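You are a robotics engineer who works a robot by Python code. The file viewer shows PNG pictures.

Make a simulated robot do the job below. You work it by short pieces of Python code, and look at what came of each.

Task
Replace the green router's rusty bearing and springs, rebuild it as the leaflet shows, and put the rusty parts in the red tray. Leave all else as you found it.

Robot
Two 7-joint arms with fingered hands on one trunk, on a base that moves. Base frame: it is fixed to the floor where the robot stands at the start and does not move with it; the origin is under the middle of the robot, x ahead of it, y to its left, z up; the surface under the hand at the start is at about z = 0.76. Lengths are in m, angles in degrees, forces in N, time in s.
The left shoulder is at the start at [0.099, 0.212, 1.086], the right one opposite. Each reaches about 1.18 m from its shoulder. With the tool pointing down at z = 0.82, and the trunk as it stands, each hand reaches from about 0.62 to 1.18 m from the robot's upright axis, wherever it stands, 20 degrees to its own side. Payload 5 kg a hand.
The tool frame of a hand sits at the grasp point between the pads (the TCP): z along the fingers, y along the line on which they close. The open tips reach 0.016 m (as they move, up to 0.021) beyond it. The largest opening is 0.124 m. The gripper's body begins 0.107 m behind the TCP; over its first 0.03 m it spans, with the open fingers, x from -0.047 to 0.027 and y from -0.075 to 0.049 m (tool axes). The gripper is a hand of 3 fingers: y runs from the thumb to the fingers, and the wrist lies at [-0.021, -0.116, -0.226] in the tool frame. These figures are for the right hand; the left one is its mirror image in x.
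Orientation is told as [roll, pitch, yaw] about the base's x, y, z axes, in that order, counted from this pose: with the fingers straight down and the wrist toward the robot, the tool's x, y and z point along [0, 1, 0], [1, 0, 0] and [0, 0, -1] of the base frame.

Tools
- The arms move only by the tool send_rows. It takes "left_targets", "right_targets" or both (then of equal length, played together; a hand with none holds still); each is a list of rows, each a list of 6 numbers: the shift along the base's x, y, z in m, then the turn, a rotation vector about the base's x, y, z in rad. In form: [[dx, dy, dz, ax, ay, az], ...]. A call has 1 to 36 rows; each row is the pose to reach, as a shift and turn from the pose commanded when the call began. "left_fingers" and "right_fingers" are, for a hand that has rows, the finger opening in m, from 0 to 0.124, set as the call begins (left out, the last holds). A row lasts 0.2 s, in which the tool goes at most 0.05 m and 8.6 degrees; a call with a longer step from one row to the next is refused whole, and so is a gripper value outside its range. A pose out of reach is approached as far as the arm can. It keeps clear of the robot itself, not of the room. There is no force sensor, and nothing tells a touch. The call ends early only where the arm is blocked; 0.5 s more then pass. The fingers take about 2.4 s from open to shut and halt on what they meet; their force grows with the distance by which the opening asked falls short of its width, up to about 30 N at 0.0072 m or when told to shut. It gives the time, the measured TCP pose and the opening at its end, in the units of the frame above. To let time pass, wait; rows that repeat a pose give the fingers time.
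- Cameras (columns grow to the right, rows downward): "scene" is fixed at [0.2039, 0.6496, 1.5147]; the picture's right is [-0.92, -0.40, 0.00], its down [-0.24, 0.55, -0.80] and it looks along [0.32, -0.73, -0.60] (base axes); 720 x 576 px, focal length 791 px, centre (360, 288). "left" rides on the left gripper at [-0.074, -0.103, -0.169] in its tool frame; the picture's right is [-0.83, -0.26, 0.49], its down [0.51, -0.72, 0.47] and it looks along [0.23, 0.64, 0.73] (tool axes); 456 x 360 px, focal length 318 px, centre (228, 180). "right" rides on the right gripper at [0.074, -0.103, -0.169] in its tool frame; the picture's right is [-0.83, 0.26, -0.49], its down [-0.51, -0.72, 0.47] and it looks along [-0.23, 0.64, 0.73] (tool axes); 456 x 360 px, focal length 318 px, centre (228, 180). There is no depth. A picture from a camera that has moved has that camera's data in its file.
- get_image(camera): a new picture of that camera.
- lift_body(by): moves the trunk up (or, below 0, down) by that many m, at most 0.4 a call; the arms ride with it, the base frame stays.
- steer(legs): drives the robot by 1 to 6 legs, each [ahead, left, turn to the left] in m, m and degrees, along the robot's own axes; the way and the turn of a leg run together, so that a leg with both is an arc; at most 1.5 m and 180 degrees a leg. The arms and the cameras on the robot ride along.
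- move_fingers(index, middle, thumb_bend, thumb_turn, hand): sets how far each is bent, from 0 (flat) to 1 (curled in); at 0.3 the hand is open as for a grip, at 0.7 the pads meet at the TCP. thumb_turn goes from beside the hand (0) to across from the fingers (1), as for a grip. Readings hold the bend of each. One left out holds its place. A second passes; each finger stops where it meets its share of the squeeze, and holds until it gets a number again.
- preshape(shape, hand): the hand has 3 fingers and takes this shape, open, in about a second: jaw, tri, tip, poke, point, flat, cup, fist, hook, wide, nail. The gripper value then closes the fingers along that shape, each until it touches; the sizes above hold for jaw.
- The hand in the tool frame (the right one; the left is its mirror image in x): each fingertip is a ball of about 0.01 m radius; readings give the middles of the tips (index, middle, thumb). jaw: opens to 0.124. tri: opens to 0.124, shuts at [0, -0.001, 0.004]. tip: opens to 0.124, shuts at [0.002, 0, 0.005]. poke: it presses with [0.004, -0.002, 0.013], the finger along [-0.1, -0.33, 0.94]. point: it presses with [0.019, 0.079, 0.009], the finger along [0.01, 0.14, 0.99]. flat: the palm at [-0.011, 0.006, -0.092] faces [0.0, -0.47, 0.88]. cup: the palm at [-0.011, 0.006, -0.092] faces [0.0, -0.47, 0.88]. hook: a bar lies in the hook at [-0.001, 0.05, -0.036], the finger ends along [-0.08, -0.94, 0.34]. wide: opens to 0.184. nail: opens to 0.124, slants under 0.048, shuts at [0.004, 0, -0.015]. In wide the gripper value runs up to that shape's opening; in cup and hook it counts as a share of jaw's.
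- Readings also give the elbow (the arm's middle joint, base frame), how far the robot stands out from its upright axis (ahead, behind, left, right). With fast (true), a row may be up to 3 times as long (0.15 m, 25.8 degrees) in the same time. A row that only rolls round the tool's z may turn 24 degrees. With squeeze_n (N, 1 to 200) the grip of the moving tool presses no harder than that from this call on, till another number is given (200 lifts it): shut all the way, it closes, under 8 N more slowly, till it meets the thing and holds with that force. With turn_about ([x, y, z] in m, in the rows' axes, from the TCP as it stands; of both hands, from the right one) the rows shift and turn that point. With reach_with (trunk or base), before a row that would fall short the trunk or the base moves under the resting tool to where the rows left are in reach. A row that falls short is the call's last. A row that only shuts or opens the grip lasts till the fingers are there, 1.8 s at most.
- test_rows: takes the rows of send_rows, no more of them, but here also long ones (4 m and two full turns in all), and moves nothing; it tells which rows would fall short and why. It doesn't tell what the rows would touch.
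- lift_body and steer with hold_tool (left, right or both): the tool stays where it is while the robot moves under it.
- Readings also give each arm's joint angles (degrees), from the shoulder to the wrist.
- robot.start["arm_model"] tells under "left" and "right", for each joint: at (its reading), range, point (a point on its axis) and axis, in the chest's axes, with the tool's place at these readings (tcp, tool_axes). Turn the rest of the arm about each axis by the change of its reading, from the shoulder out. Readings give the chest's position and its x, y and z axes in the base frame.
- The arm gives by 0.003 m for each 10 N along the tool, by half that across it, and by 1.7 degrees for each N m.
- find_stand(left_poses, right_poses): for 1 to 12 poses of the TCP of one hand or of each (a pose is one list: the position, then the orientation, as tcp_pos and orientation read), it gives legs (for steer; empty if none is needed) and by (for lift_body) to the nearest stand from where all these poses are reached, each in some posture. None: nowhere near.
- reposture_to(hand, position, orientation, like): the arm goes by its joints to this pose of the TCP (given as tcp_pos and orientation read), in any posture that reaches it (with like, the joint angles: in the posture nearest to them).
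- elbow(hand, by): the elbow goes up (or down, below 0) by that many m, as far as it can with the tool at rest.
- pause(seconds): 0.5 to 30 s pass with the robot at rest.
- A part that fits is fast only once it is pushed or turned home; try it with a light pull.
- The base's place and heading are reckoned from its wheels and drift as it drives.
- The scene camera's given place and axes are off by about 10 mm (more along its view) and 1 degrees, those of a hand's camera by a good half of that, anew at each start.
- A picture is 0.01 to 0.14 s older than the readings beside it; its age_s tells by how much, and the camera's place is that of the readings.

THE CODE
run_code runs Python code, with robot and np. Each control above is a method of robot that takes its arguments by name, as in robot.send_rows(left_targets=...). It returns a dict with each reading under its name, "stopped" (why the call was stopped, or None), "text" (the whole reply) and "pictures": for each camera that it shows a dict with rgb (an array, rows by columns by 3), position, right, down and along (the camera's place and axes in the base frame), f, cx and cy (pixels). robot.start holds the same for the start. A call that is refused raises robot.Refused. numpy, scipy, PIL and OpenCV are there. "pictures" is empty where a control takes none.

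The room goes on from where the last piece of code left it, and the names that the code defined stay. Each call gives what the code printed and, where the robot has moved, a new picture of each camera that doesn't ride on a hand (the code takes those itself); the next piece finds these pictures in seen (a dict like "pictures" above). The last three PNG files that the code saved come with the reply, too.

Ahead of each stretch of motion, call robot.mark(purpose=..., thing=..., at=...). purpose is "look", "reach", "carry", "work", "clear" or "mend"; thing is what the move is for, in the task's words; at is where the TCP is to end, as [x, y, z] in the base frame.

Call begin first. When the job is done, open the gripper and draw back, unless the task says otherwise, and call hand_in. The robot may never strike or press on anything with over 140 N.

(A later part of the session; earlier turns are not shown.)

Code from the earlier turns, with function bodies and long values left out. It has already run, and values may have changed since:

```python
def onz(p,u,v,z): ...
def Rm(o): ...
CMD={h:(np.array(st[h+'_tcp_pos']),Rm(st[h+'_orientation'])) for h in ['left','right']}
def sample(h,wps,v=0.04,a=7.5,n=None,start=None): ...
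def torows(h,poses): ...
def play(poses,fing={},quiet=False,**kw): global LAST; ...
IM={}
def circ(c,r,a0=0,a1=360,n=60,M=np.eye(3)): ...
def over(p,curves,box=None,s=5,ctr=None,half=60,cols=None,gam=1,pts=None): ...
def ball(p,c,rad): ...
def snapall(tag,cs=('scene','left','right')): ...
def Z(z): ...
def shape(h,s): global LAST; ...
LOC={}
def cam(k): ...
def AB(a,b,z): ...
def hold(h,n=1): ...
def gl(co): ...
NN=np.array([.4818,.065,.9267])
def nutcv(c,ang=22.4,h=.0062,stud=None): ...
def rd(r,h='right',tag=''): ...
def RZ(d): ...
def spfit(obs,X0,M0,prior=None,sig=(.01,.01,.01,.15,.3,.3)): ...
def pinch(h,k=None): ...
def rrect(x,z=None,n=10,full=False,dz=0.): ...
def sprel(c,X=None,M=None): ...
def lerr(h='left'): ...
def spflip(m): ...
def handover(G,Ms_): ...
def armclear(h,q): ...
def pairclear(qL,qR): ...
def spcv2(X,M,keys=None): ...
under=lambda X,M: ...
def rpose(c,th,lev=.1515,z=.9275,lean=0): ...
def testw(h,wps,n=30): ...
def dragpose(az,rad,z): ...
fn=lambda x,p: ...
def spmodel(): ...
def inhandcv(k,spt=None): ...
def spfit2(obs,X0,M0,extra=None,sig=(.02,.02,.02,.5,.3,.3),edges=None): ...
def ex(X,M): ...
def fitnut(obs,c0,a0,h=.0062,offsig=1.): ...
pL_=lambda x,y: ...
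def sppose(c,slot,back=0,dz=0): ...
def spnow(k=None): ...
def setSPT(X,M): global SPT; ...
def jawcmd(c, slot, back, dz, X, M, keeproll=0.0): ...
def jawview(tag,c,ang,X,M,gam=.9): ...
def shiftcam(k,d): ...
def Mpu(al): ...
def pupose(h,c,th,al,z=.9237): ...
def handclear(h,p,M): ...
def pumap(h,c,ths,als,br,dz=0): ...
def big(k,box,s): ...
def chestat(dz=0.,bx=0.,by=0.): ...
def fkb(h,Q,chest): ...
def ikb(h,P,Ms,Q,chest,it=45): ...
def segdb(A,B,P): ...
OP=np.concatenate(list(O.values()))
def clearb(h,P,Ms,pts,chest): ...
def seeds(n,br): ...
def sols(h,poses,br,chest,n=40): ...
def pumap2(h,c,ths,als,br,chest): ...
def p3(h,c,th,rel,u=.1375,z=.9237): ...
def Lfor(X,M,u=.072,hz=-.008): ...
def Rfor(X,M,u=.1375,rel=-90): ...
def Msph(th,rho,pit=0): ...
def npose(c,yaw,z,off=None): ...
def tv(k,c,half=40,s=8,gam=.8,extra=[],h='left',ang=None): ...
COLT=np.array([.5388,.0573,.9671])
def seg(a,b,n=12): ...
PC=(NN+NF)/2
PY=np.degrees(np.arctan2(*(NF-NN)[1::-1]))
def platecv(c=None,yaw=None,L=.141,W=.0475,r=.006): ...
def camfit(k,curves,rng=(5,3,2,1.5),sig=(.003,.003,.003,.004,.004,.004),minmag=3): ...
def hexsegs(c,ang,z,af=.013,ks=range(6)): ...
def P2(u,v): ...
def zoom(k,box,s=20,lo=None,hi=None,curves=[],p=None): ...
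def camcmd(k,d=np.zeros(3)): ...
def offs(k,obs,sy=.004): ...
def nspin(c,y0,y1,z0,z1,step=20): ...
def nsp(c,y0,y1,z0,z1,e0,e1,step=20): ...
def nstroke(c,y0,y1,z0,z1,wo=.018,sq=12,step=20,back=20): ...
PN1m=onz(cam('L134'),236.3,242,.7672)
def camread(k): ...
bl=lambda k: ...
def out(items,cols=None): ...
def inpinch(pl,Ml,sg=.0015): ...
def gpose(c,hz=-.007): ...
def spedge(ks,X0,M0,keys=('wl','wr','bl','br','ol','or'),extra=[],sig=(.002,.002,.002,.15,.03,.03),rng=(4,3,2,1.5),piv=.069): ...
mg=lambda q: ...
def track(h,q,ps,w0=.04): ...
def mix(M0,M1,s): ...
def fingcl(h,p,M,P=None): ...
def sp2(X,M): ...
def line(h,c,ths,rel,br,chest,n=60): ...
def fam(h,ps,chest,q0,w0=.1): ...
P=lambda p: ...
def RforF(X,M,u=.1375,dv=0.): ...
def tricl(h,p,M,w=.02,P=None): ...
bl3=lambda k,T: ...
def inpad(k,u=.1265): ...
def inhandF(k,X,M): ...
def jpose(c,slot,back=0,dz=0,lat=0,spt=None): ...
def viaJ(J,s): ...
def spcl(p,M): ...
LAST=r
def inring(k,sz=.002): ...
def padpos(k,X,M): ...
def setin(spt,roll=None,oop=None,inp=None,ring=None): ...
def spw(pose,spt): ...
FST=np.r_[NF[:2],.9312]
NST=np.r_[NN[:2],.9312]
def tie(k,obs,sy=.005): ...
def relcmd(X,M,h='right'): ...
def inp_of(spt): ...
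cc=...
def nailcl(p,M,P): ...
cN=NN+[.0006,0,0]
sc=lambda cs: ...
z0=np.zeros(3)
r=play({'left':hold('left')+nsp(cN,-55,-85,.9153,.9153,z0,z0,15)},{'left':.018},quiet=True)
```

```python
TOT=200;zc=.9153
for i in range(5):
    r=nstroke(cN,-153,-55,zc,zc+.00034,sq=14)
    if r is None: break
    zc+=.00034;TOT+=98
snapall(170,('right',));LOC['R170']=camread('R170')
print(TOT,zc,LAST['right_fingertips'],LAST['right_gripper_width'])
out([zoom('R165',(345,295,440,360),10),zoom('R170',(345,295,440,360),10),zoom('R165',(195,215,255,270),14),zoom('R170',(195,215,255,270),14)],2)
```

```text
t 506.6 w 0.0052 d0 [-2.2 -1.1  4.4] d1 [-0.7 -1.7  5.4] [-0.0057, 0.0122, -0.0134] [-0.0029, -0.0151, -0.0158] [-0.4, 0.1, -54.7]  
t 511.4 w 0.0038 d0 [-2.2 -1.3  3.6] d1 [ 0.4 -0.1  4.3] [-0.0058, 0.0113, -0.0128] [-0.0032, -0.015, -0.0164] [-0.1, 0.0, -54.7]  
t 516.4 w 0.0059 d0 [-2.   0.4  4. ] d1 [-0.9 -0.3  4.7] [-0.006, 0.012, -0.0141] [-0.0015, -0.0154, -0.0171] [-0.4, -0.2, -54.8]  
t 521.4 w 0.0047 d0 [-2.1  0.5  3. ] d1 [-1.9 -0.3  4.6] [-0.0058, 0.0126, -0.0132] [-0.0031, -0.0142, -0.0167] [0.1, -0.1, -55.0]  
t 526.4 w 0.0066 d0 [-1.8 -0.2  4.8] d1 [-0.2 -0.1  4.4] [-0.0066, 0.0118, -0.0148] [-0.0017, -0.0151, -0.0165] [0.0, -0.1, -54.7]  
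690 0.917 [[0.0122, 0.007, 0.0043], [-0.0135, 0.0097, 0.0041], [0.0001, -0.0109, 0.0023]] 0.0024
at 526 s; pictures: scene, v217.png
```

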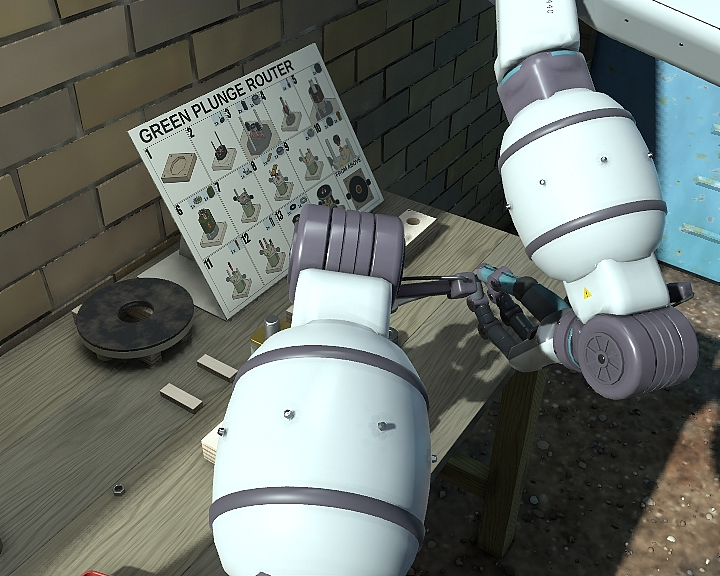

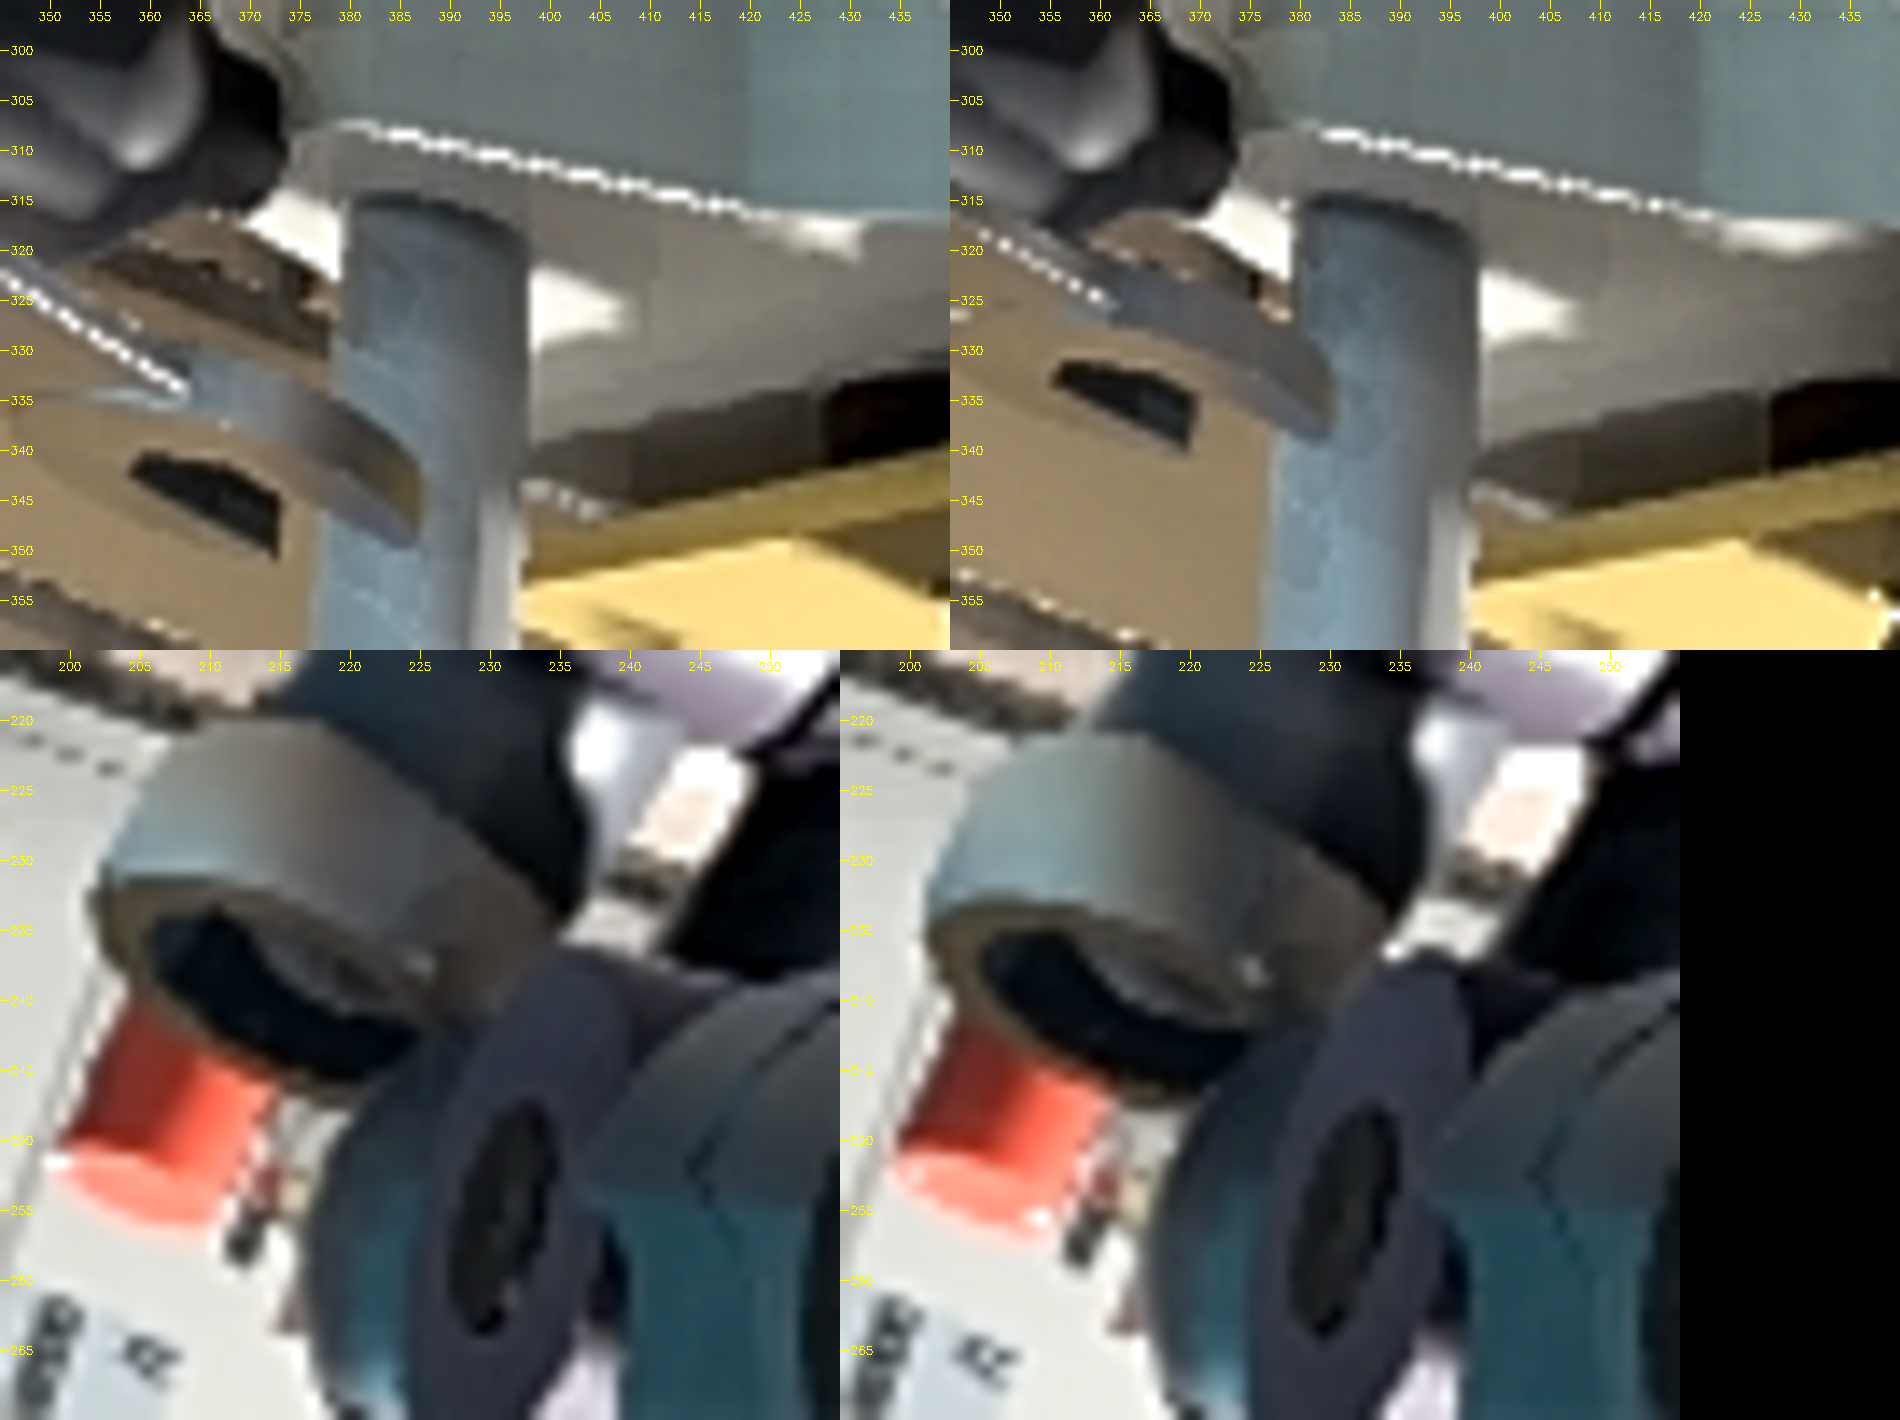

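```python
ims=[zoom('R170',(345,310,400,355),8)]
for i in range(4):
    r=nstroke(cN,-153,-55,zc,zc+.00034,sq=14)
    if r is None: break
    zc+=.00034;TOT+=98
    snapall(171+i,('right',));ims.append(zoom(f'R{171+i}',(345,310,400,355),8))
r=play({'left':hold('left')+nsp(cN,-55,-153,zc,zc,z0,z0,20)},{'left':.018},quiet=True);rd(r,'left')
snapall(175,('scene','right'))
print(TOT,zc,LAST['right_fingertips'],LAST['right_gripper_width'])
out(ims+[zoom('R175',(345,310,400,355),8),zoom('S168',(340,350,370,380),14),zoom('S175',(340,350,370,380),14),zoom('S175',(340,350,370,380),14,curves=sc(nutcv(NN+Z(.00125*TOT/360),22.4+TOT,stud=.9312)))],3)
```

```text
t 531.6 w 0.0059 d0 [-2.9 -0.5  4.8] d1 [-2.  -0.6  4.4] [-0.0051, 0.013, -0.0146] [-0.0035, -0.0138, -0.0168] [-0.1, -0.2, -54.6]  
t 536.5 w 0.0057 d0 [-1.1  1.3  3. ] d1 [-1.   0.7  6.1] [-0.0053, 0.0134, -0.0136] [-0.0028, -0.0137, -0.0167] [-0.1, -0.2, -54.8]  
t 541.7 w 0.0068 d0 [-1.8  1.3  2.6] d1 [-1.   0.   3.3] [-0.0063, 0.0126, -0.0136] [-0.0032, -0.0138, -0.0169] [0.0, 0.0, -54.8]  
t 546.4 w 0.0061 d0 [-2.2  0.3  4.2] d1 [-0.7 -0.2  4.7] [-0.0058, 0.0116, -0.0144] [-0.0031, -0.0154, -0.017] [-0.3, -0.1, -54.9]  
 t 549.1 w 0.0195 [0.4816, 0.061, 0.9209] [0.2, -0.3, -152.7] err [-2.3 -0.3  2.5] [-0.0044, 0.0205, -0.0149] [-0.0023, -0.0197, -0.0172] None 
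1082 0.9183600000000001 [[0.012, 0.0072, 0.0047], [-0.0115, 0.0085, 0.0037], [0.0, -0.0099, 0.0032]] 0.0009
at 549 s; pictures: scene, v218.png
```

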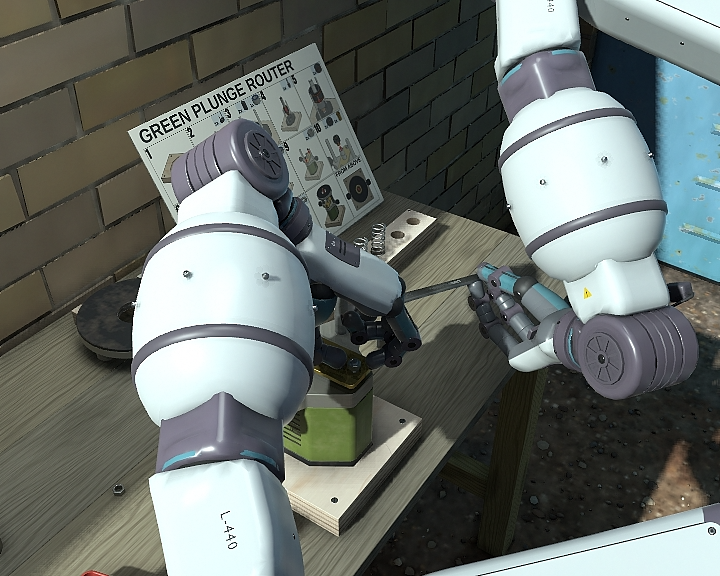

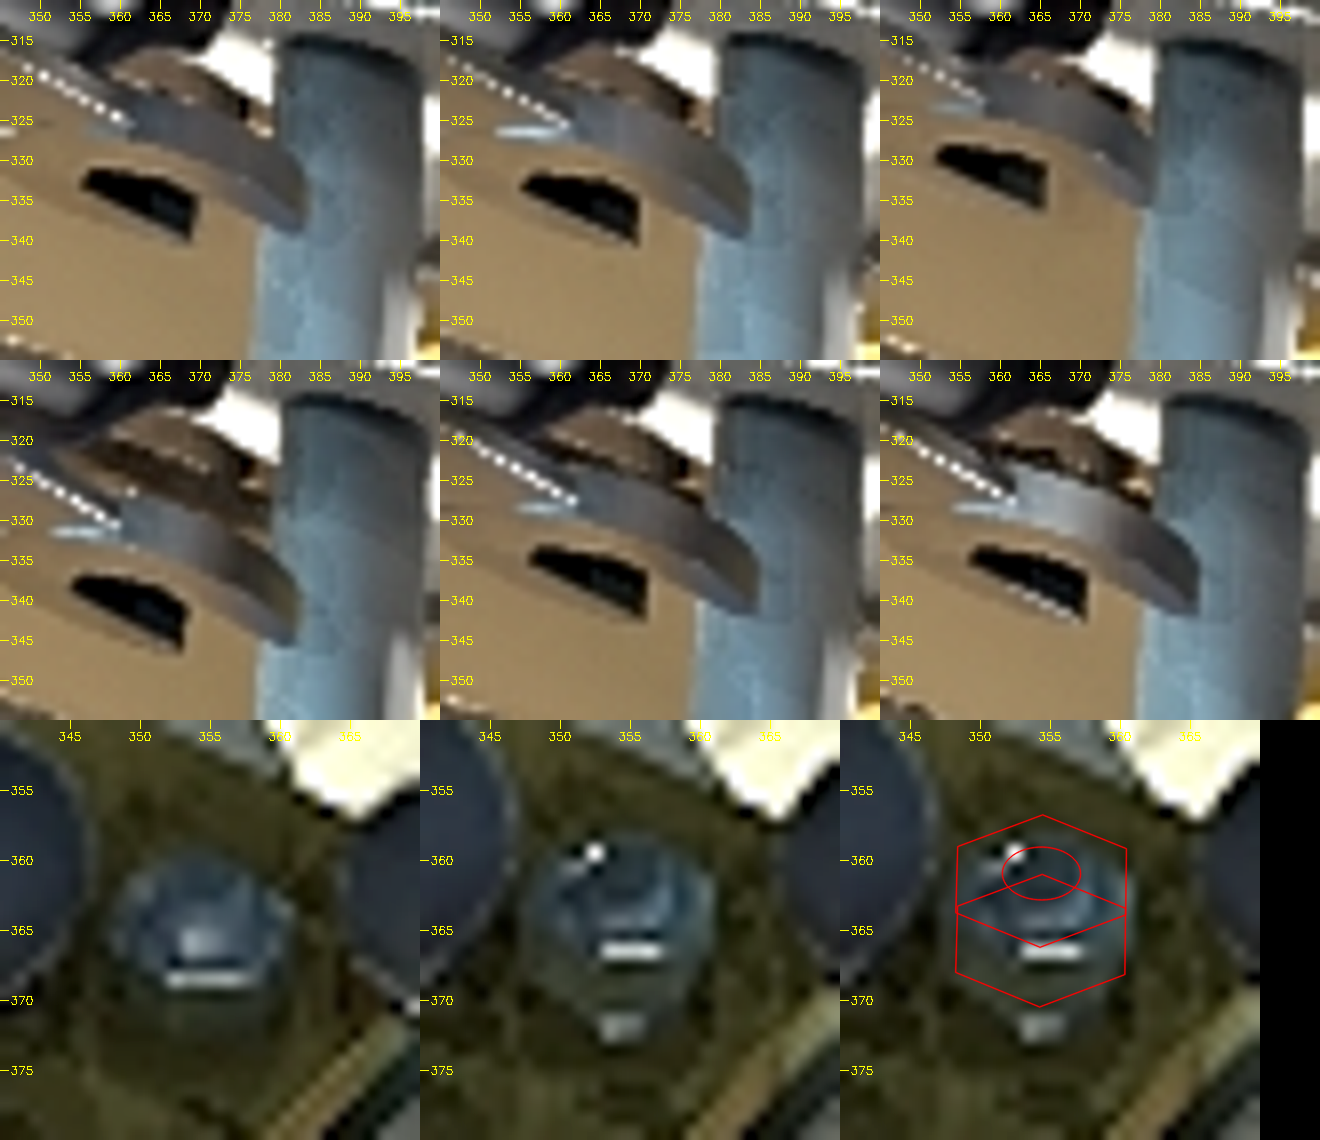

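```python
for i in range(5):
    r=nstroke(cN,-153,-55 if i<4 else -62,zc,min(zc+.00034,.9198),sq=14)
    if r is None: break
    zc=min(zc+.00034,.9198);TOT+=98
p,M=CMD['left']
r=play({'left':[(p+Z(d),M) for d in(.003,.006)]},quiet=True);rd(r,'left')
snapall(176);LOC['L176']=camread('L176')
out([big('L176',(0,0,456,360),2),zoom('L176',(185,190,250,255),12,curves=nutcv(NN+Z(.011),22.4+TOT,stud=.9312)[2:]),zoom('R176',(345,310,456,360),8)],2)
```

```text
t 551.4 w 0.0057 d0 [-2.3 -0.3  2.5] d1 [-0.7 -0.1  3.9] [-0.0056, 0.0127, -0.0139] [-0.0027, -0.015, -0.0167] [-0.2, 0.2, -55.0]  
t 556.8 w 0.0048 d0 [-2.3  1.2  4. ] d1 [-0.1 -1.4  5.8] [-0.0072, 0.0122, -0.0143] [-0.002, -0.0151, -0.0166] [-0.2, 0.1, -54.7]  
t 561.8 w 0.0044 d0 [-2.1 -2.7  4.8] d1 [-0.2 -0.9  3.7] [-0.0062, 0.0118, -0.0144] [-0.0027, -0.0146, -0.0154] [-0.2, -0.4, -54.9]  
t 566.7 w 0.0066 d0 [-1.   1.1  4.2] d1 [0.7 0.  5.6] [-0.0056, 0.0127, -0.0141] [-0.0027, -0.0146, -0.0168] [-0.1, 0.1, -54.9]  
t 571.7 w 0.0055 d0 [-3.1  0.2  2.6] d1 [-1.   0.7  3.1] [-0.0064, 0.0128, -0.0145] [-0.0035, -0.0141, -0.017] [-0.3, -0.1, -62.0]  
 t 572.5 w 0.0047 [0.4848, 0.0672, 0.9297] [0.0, -0.1, -62.0] err [-1.3  0.7  3.9] [-0.007, 0.0132, -0.0132] [-0.0035, -0.0141, -0.017] None
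at 573 s; pictures: scene, v219.png
```

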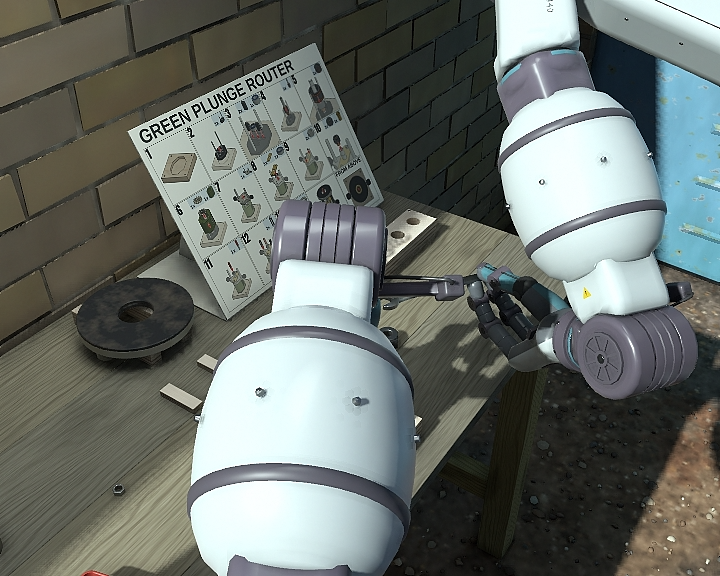

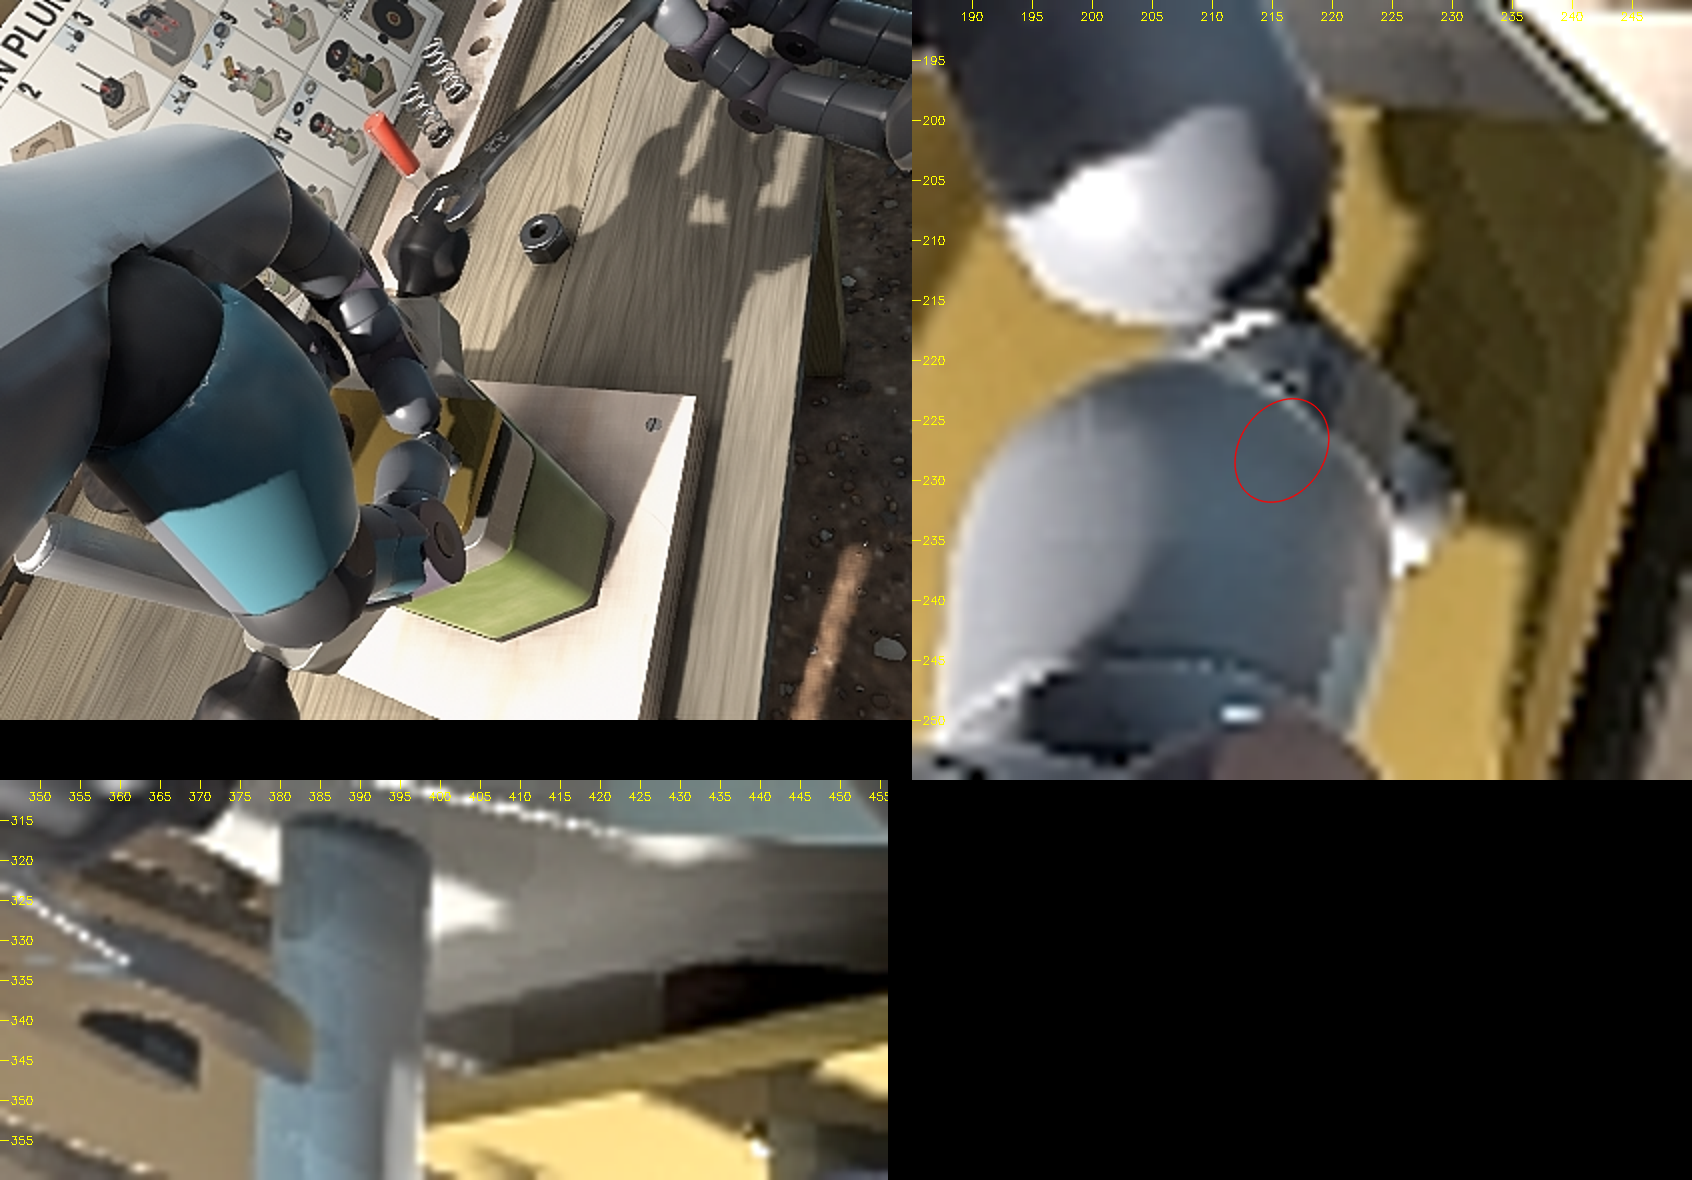

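```python
PN2=AB(.60,.335,.7672);print(PN2)
p0,M0=CMD['left'];pd=npose(PN2,-62,.7625)
wps=[(p0+Z(.02),None,.02),(p0+[-.004,.008,.075],None),(np.r_[.50,.125,1.022],None),(np.r_[.585,.19,1.0],None),(pd[0]+[-.01,0,.14],None),(pd[0]+Z(.025),None),(pd[0],None,.015)]
pl=sample('left',wps,v=.046)
qL=np.array(LAST['left_joint angles']);trL=track('left',qL,pl)
print(len(pl),[min(nailcl(*p,OP)) for p in pl],[round(armclear('left',q),3) for q,e in trL])
r=robot.test_rows(left_targets=torows('left',pl));print(r['text'].split('fingertips at')[0][:300])
```

```text
[0.6502 0.2223 0.7672]
14 [np.float64(0.0122), np.float64(0.0205), np.float64(0.0538), np.float64(0.0447), np.float64(0.022), np.float64(0.0417), np.float64(0.0647), np.float64(0.0611), np.float64(0.0699), np.float64(0.0752), np.float64(0.0729), np.float64(0.0828), np.float64(0.0892), np.float64(0.0888)] [np.float64(0.025), np.float64(0.048), np.float64(0.073), np.float64(0.076), np.float64(0.066), np.float64(0.074), np.float64(0.08), np.float64(0.087), np.float64(0.09), np.float64(0.072), np.float64(0.066), np.float64(0.071), np.float64(0.058), np.float64(0.051)]
every row is in reach
left
at 573 s; pictures: scene
```

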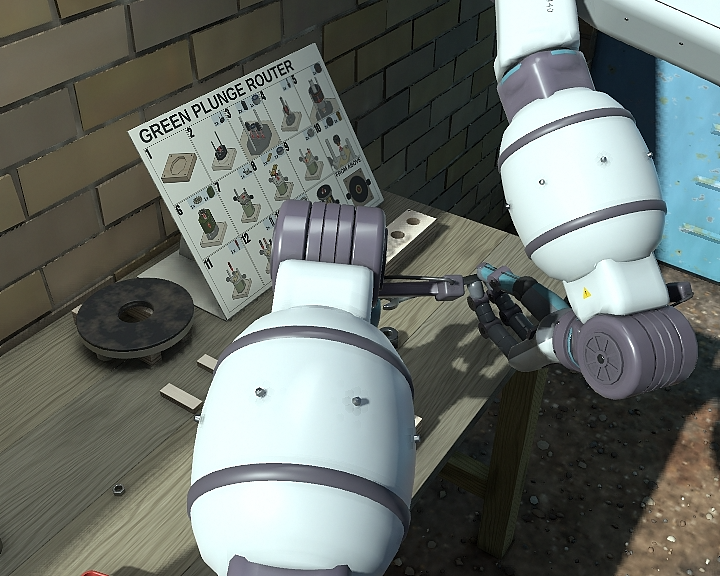

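```python
pl=pl+[npose(PN2,-62,.7575)]
robot.mark(purpose='carry',thing='near plate nut to the bench',at=[float(x) for x in pl[-1][0]])
r=play({'left':pl},quiet=True);rd(r,'left')
snapall(177);LOC['L177']=camread('L177')
out([big('L177',(0,0,456,360),2),zoom('L177',(185,190,250,255),12),zoom('R177',(345,310,456,360),8),zoom('L133',(185,190,250,255),12)],2)
```

```text
t 575.9 w 0.0046 [0.6526, 0.2219, 0.7594] [0.0, 0.1, -62.1] err [-1.3 -1.9  1.9] [-0.0066, 0.0119, -0.0139] [-0.0056, -0.0151, -0.0166] None
at 576 s; pictures: scene, v220.png
```

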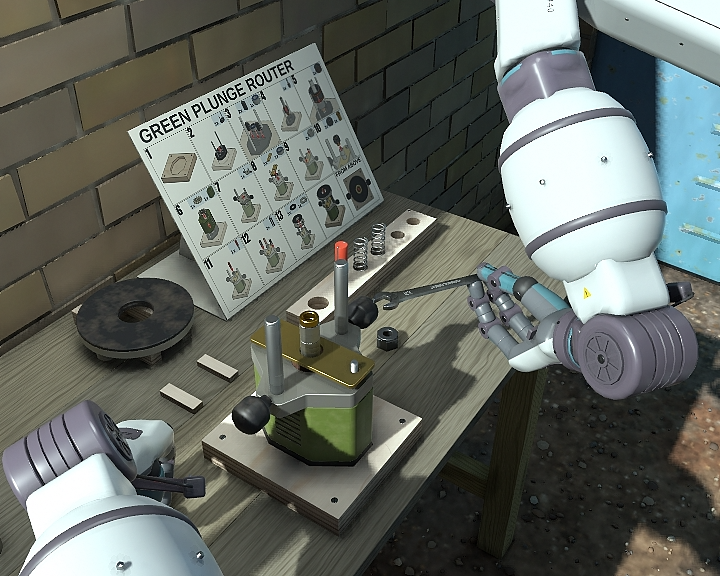

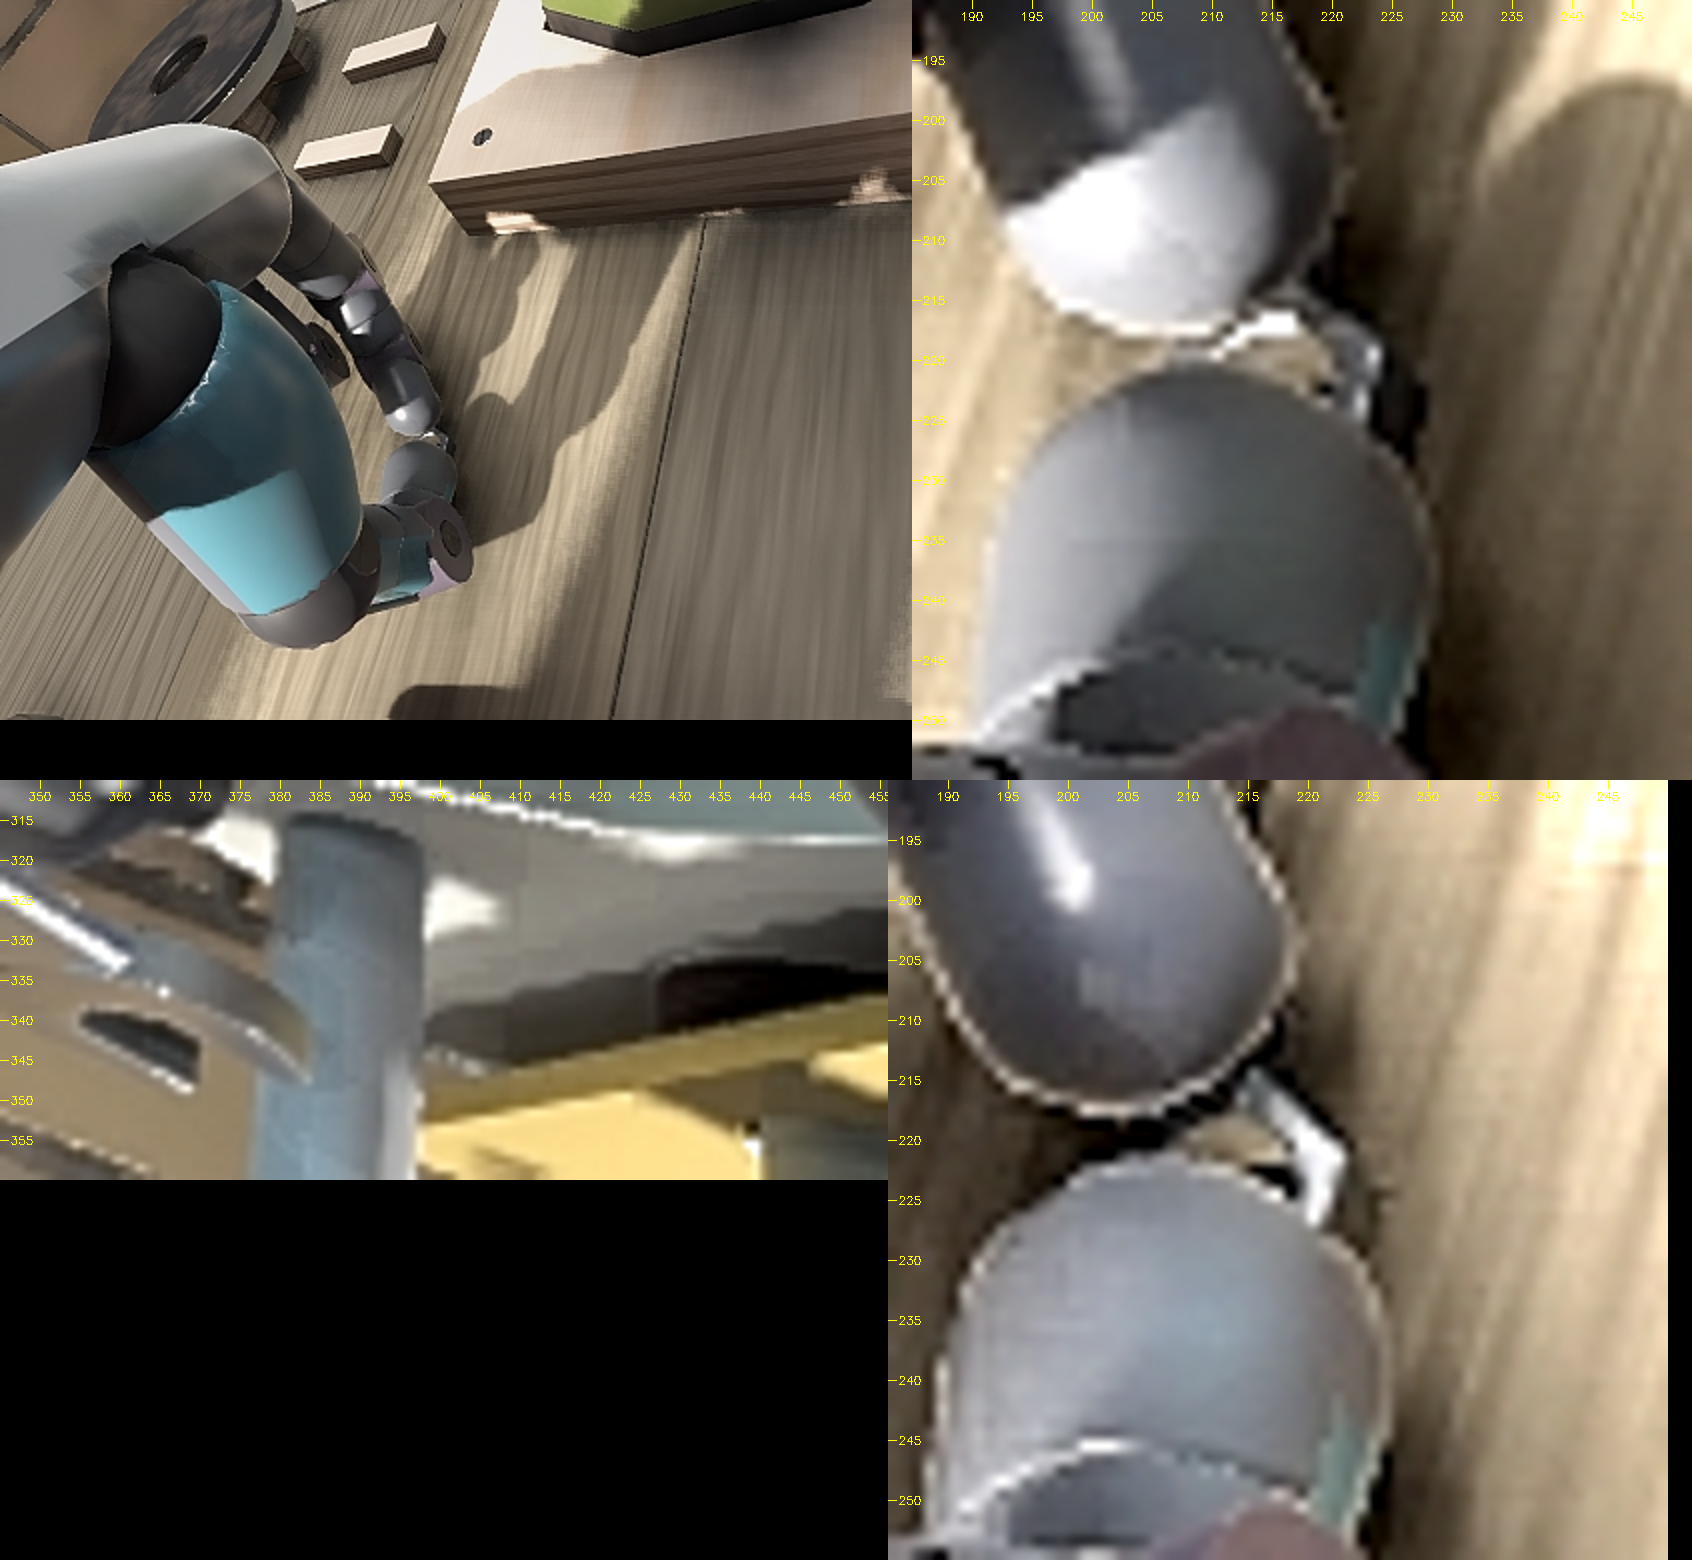

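```python
N2REL=CMD['left'];p,M=N2REL
robot.mark(purpose='clear',thing='near plate nut',at=[float(x) for x in p+Z(.05)])
r=play({'left':hold('left')+[(p+Z(d),M) for d in(.008,.025,.05)]},{'left':.024},quiet=True);rd(r,'left')
snapall(178,('left','scene'));LOC['L178']=camread('L178')
out([big('L178',(0,0,456,360),2),zoom('L178',(215,215,275,275),14,curves=nutcv(PN2,-62)),zoom('L178',(215,215,275,275),14)],2)
```

```text
t 578.4 w 0.025 [0.6507, 0.224, 0.8079] [0.1, 0.1, -62.1] err [-3.2  0.2  0.4] [-0.0045, 0.0232, -0.0143] [-0.0034, -0.0233, -0.0163] None 
at 578 s; pictures: scene, v221.png
```

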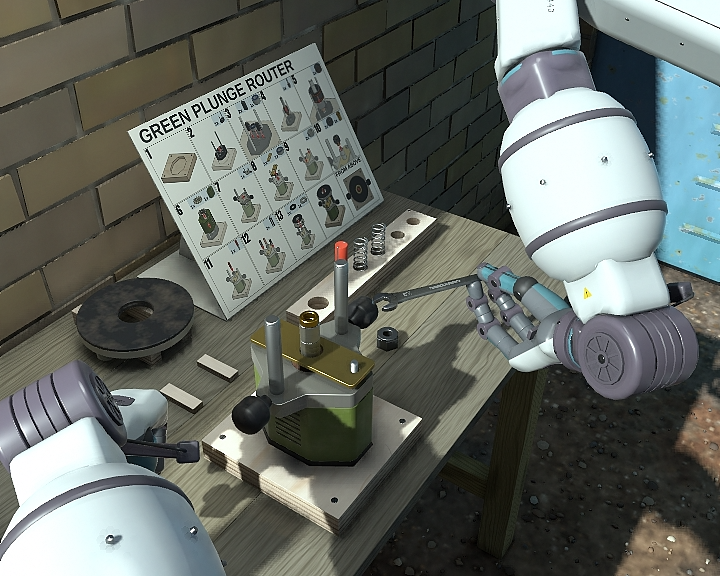

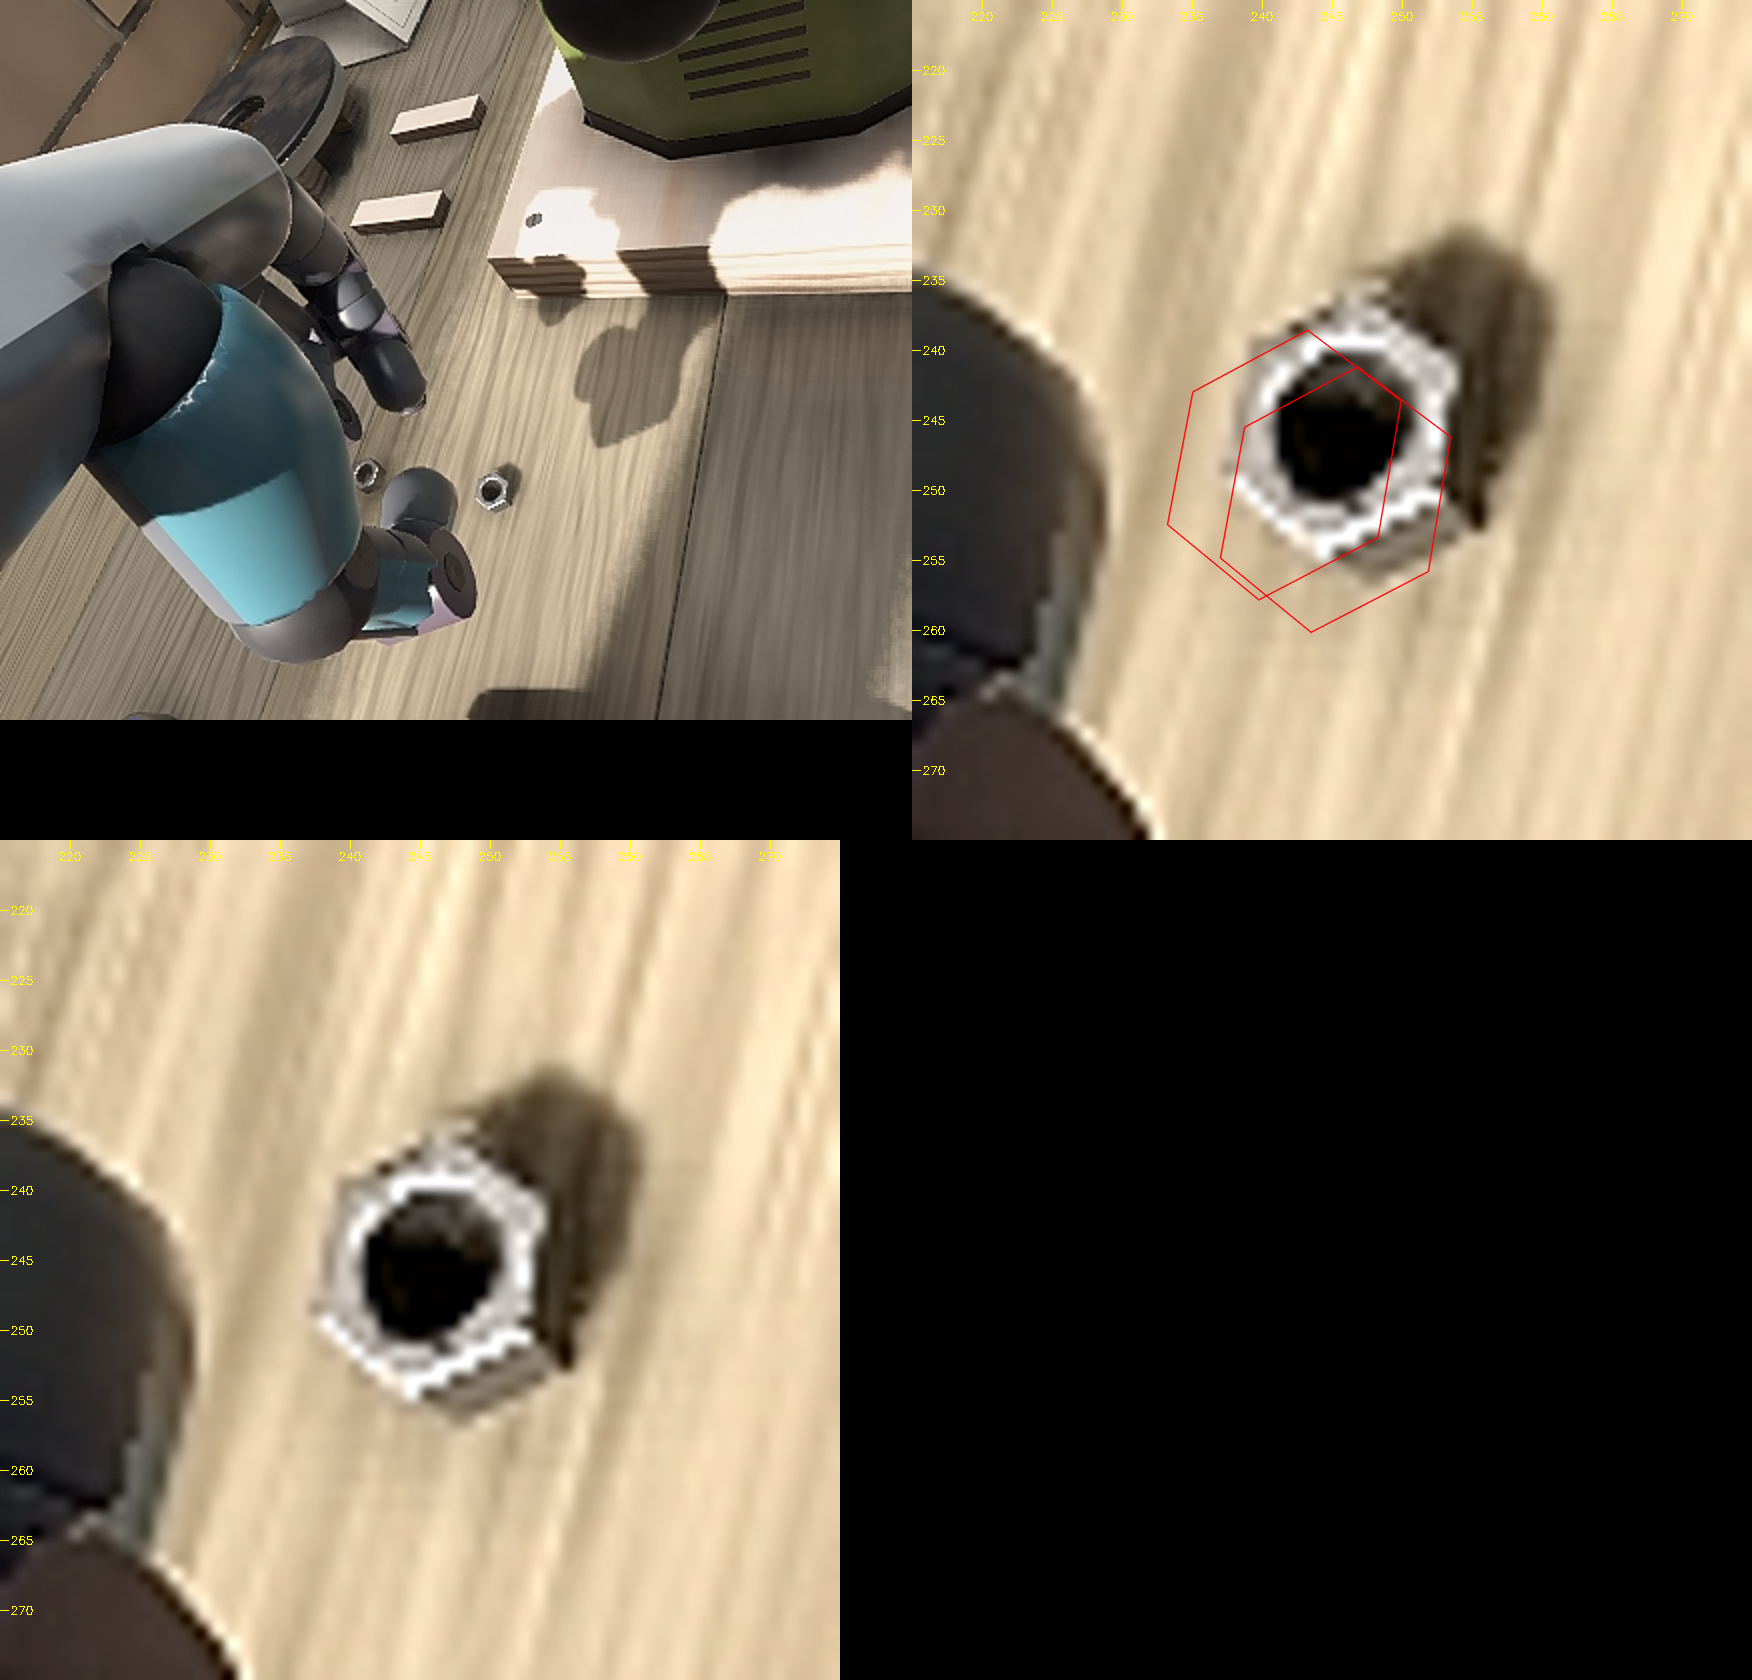

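```python
PN2m=onz(cam('L178'),245.6,245.3,.7672);print('PN2m',PN2m,'far nut',onz(cam('L178'),183.5,237,.7672),PN1m)
print(PC,PY)
EP=RZ(PY)[:,0];MP=Rm([0,0,PY-90]);gP=np.r_[(PC+.044*EP)[:2],.9195]
p0=CMD['left'][0]
wps=[(p0+[.005,-.02,.09],Rm([0,0,-72])),(gP+.06*EP+[0,.05,.065],Rm([0,0,-90])),(gP+.02*EP+Z(.05),MP),(gP+.003*EP+Z(.026),MP,.025)]
pl=sample('left',wps,v=.042,a=8)
qL=np.array(LAST['left_joint angles']);trL=track('left',qL,pl)
print(len(pl),[round(tricl('left',*p,w=.124 if i<4 else .07),3) for i,p in enumerate(pl)],[round(armclear('left',q),3) for q,e in trL],round(tricl('left',gP,MP,w=.062,P=cc),4))
r=robot.test_rows(left_targets=torows('left',pl+[(gP,MP)]));print(r['text'].split('fingertips at')[0][:300])
```

```text
PN2m [0.6471 0.2201 0.7672] far nut [0.7089 0.2132 0.7672] [0.7132 0.2123 0.7672]
[0.5388 0.0562 0.9207] -8.794200701064357
10 [np.float64(0.072), np.float64(0.067), np.float64(0.058), np.float64(0.038), np.float64(0.031), np.float64(0.039), np.float64(0.044), np.float64(0.035), np.float64(0.018), np.float64(0.011)] [np.float64(0.067), np.float64(0.074), np.float64(0.089), np.float64(0.086), np.float64(0.08), np.float64(0.086), np.float64(0.088), np.float64(0.07), np.float64(0.047), np.float64(0.039)] 0.0099
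every row is in reach
left
at 578 s; pictures: scene
```

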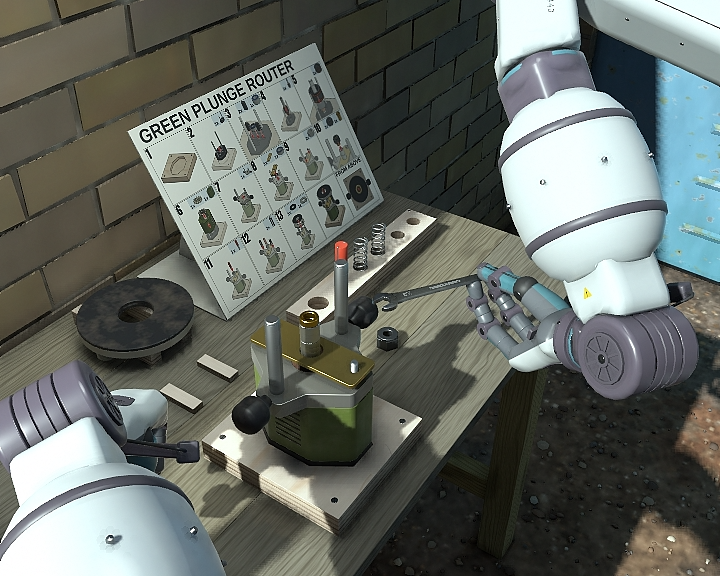

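```python
robot.mark(purpose='reach',thing='brass plate',at=[float(x) for x in gP])
shape('left','tri')
r=play({'left':pl},{'left':.064},quiet=True,squeeze_n=200);rd(r,'left');print(r['left_fingertips'])
snapall(179);LOC['L179']=camread('L179');LOC['R179']=camread('R179')
T=np.array(r['left_tcp_pos'])+np.array(r['left_fingertips'])@MP.T
cv1=[platecv(),circ(FST,.003),circ(NST,.003),circ(COLT,.0105)]
out([over(cam('L179'),cv1+[ball(cam('L179'),t,.01) for t in T],box=(0,0,456,360),s=2),over(cam('R179'),cv1+[ball(cam('R179'),t,.01) for t in T],box=(300,260,456,360),s=6)],2)
```

```text
left tri 0.1115 [[-0.0108, 0.066, 0.0056], [0.0129, 0.0636, 0.0049], [-0.0009, -0.0699, 0.0023]]
 t 582.0 w 0.0643 [0.5827, 0.0496, 0.9497] [-0.1, 0.2, -98.8] err [-2.6  0.6  4.2] [-0.0117, 0.0426, 0.0059] [-0.0003, -0.0433, 0.0025] None 
[[-0.0117, 0.0426, 0.0059], [0.0131, 0.0421, 0.0042], [-0.0003, -0.0433, 0.0025]]
at 582 s; pictures: scene, v222.png
```

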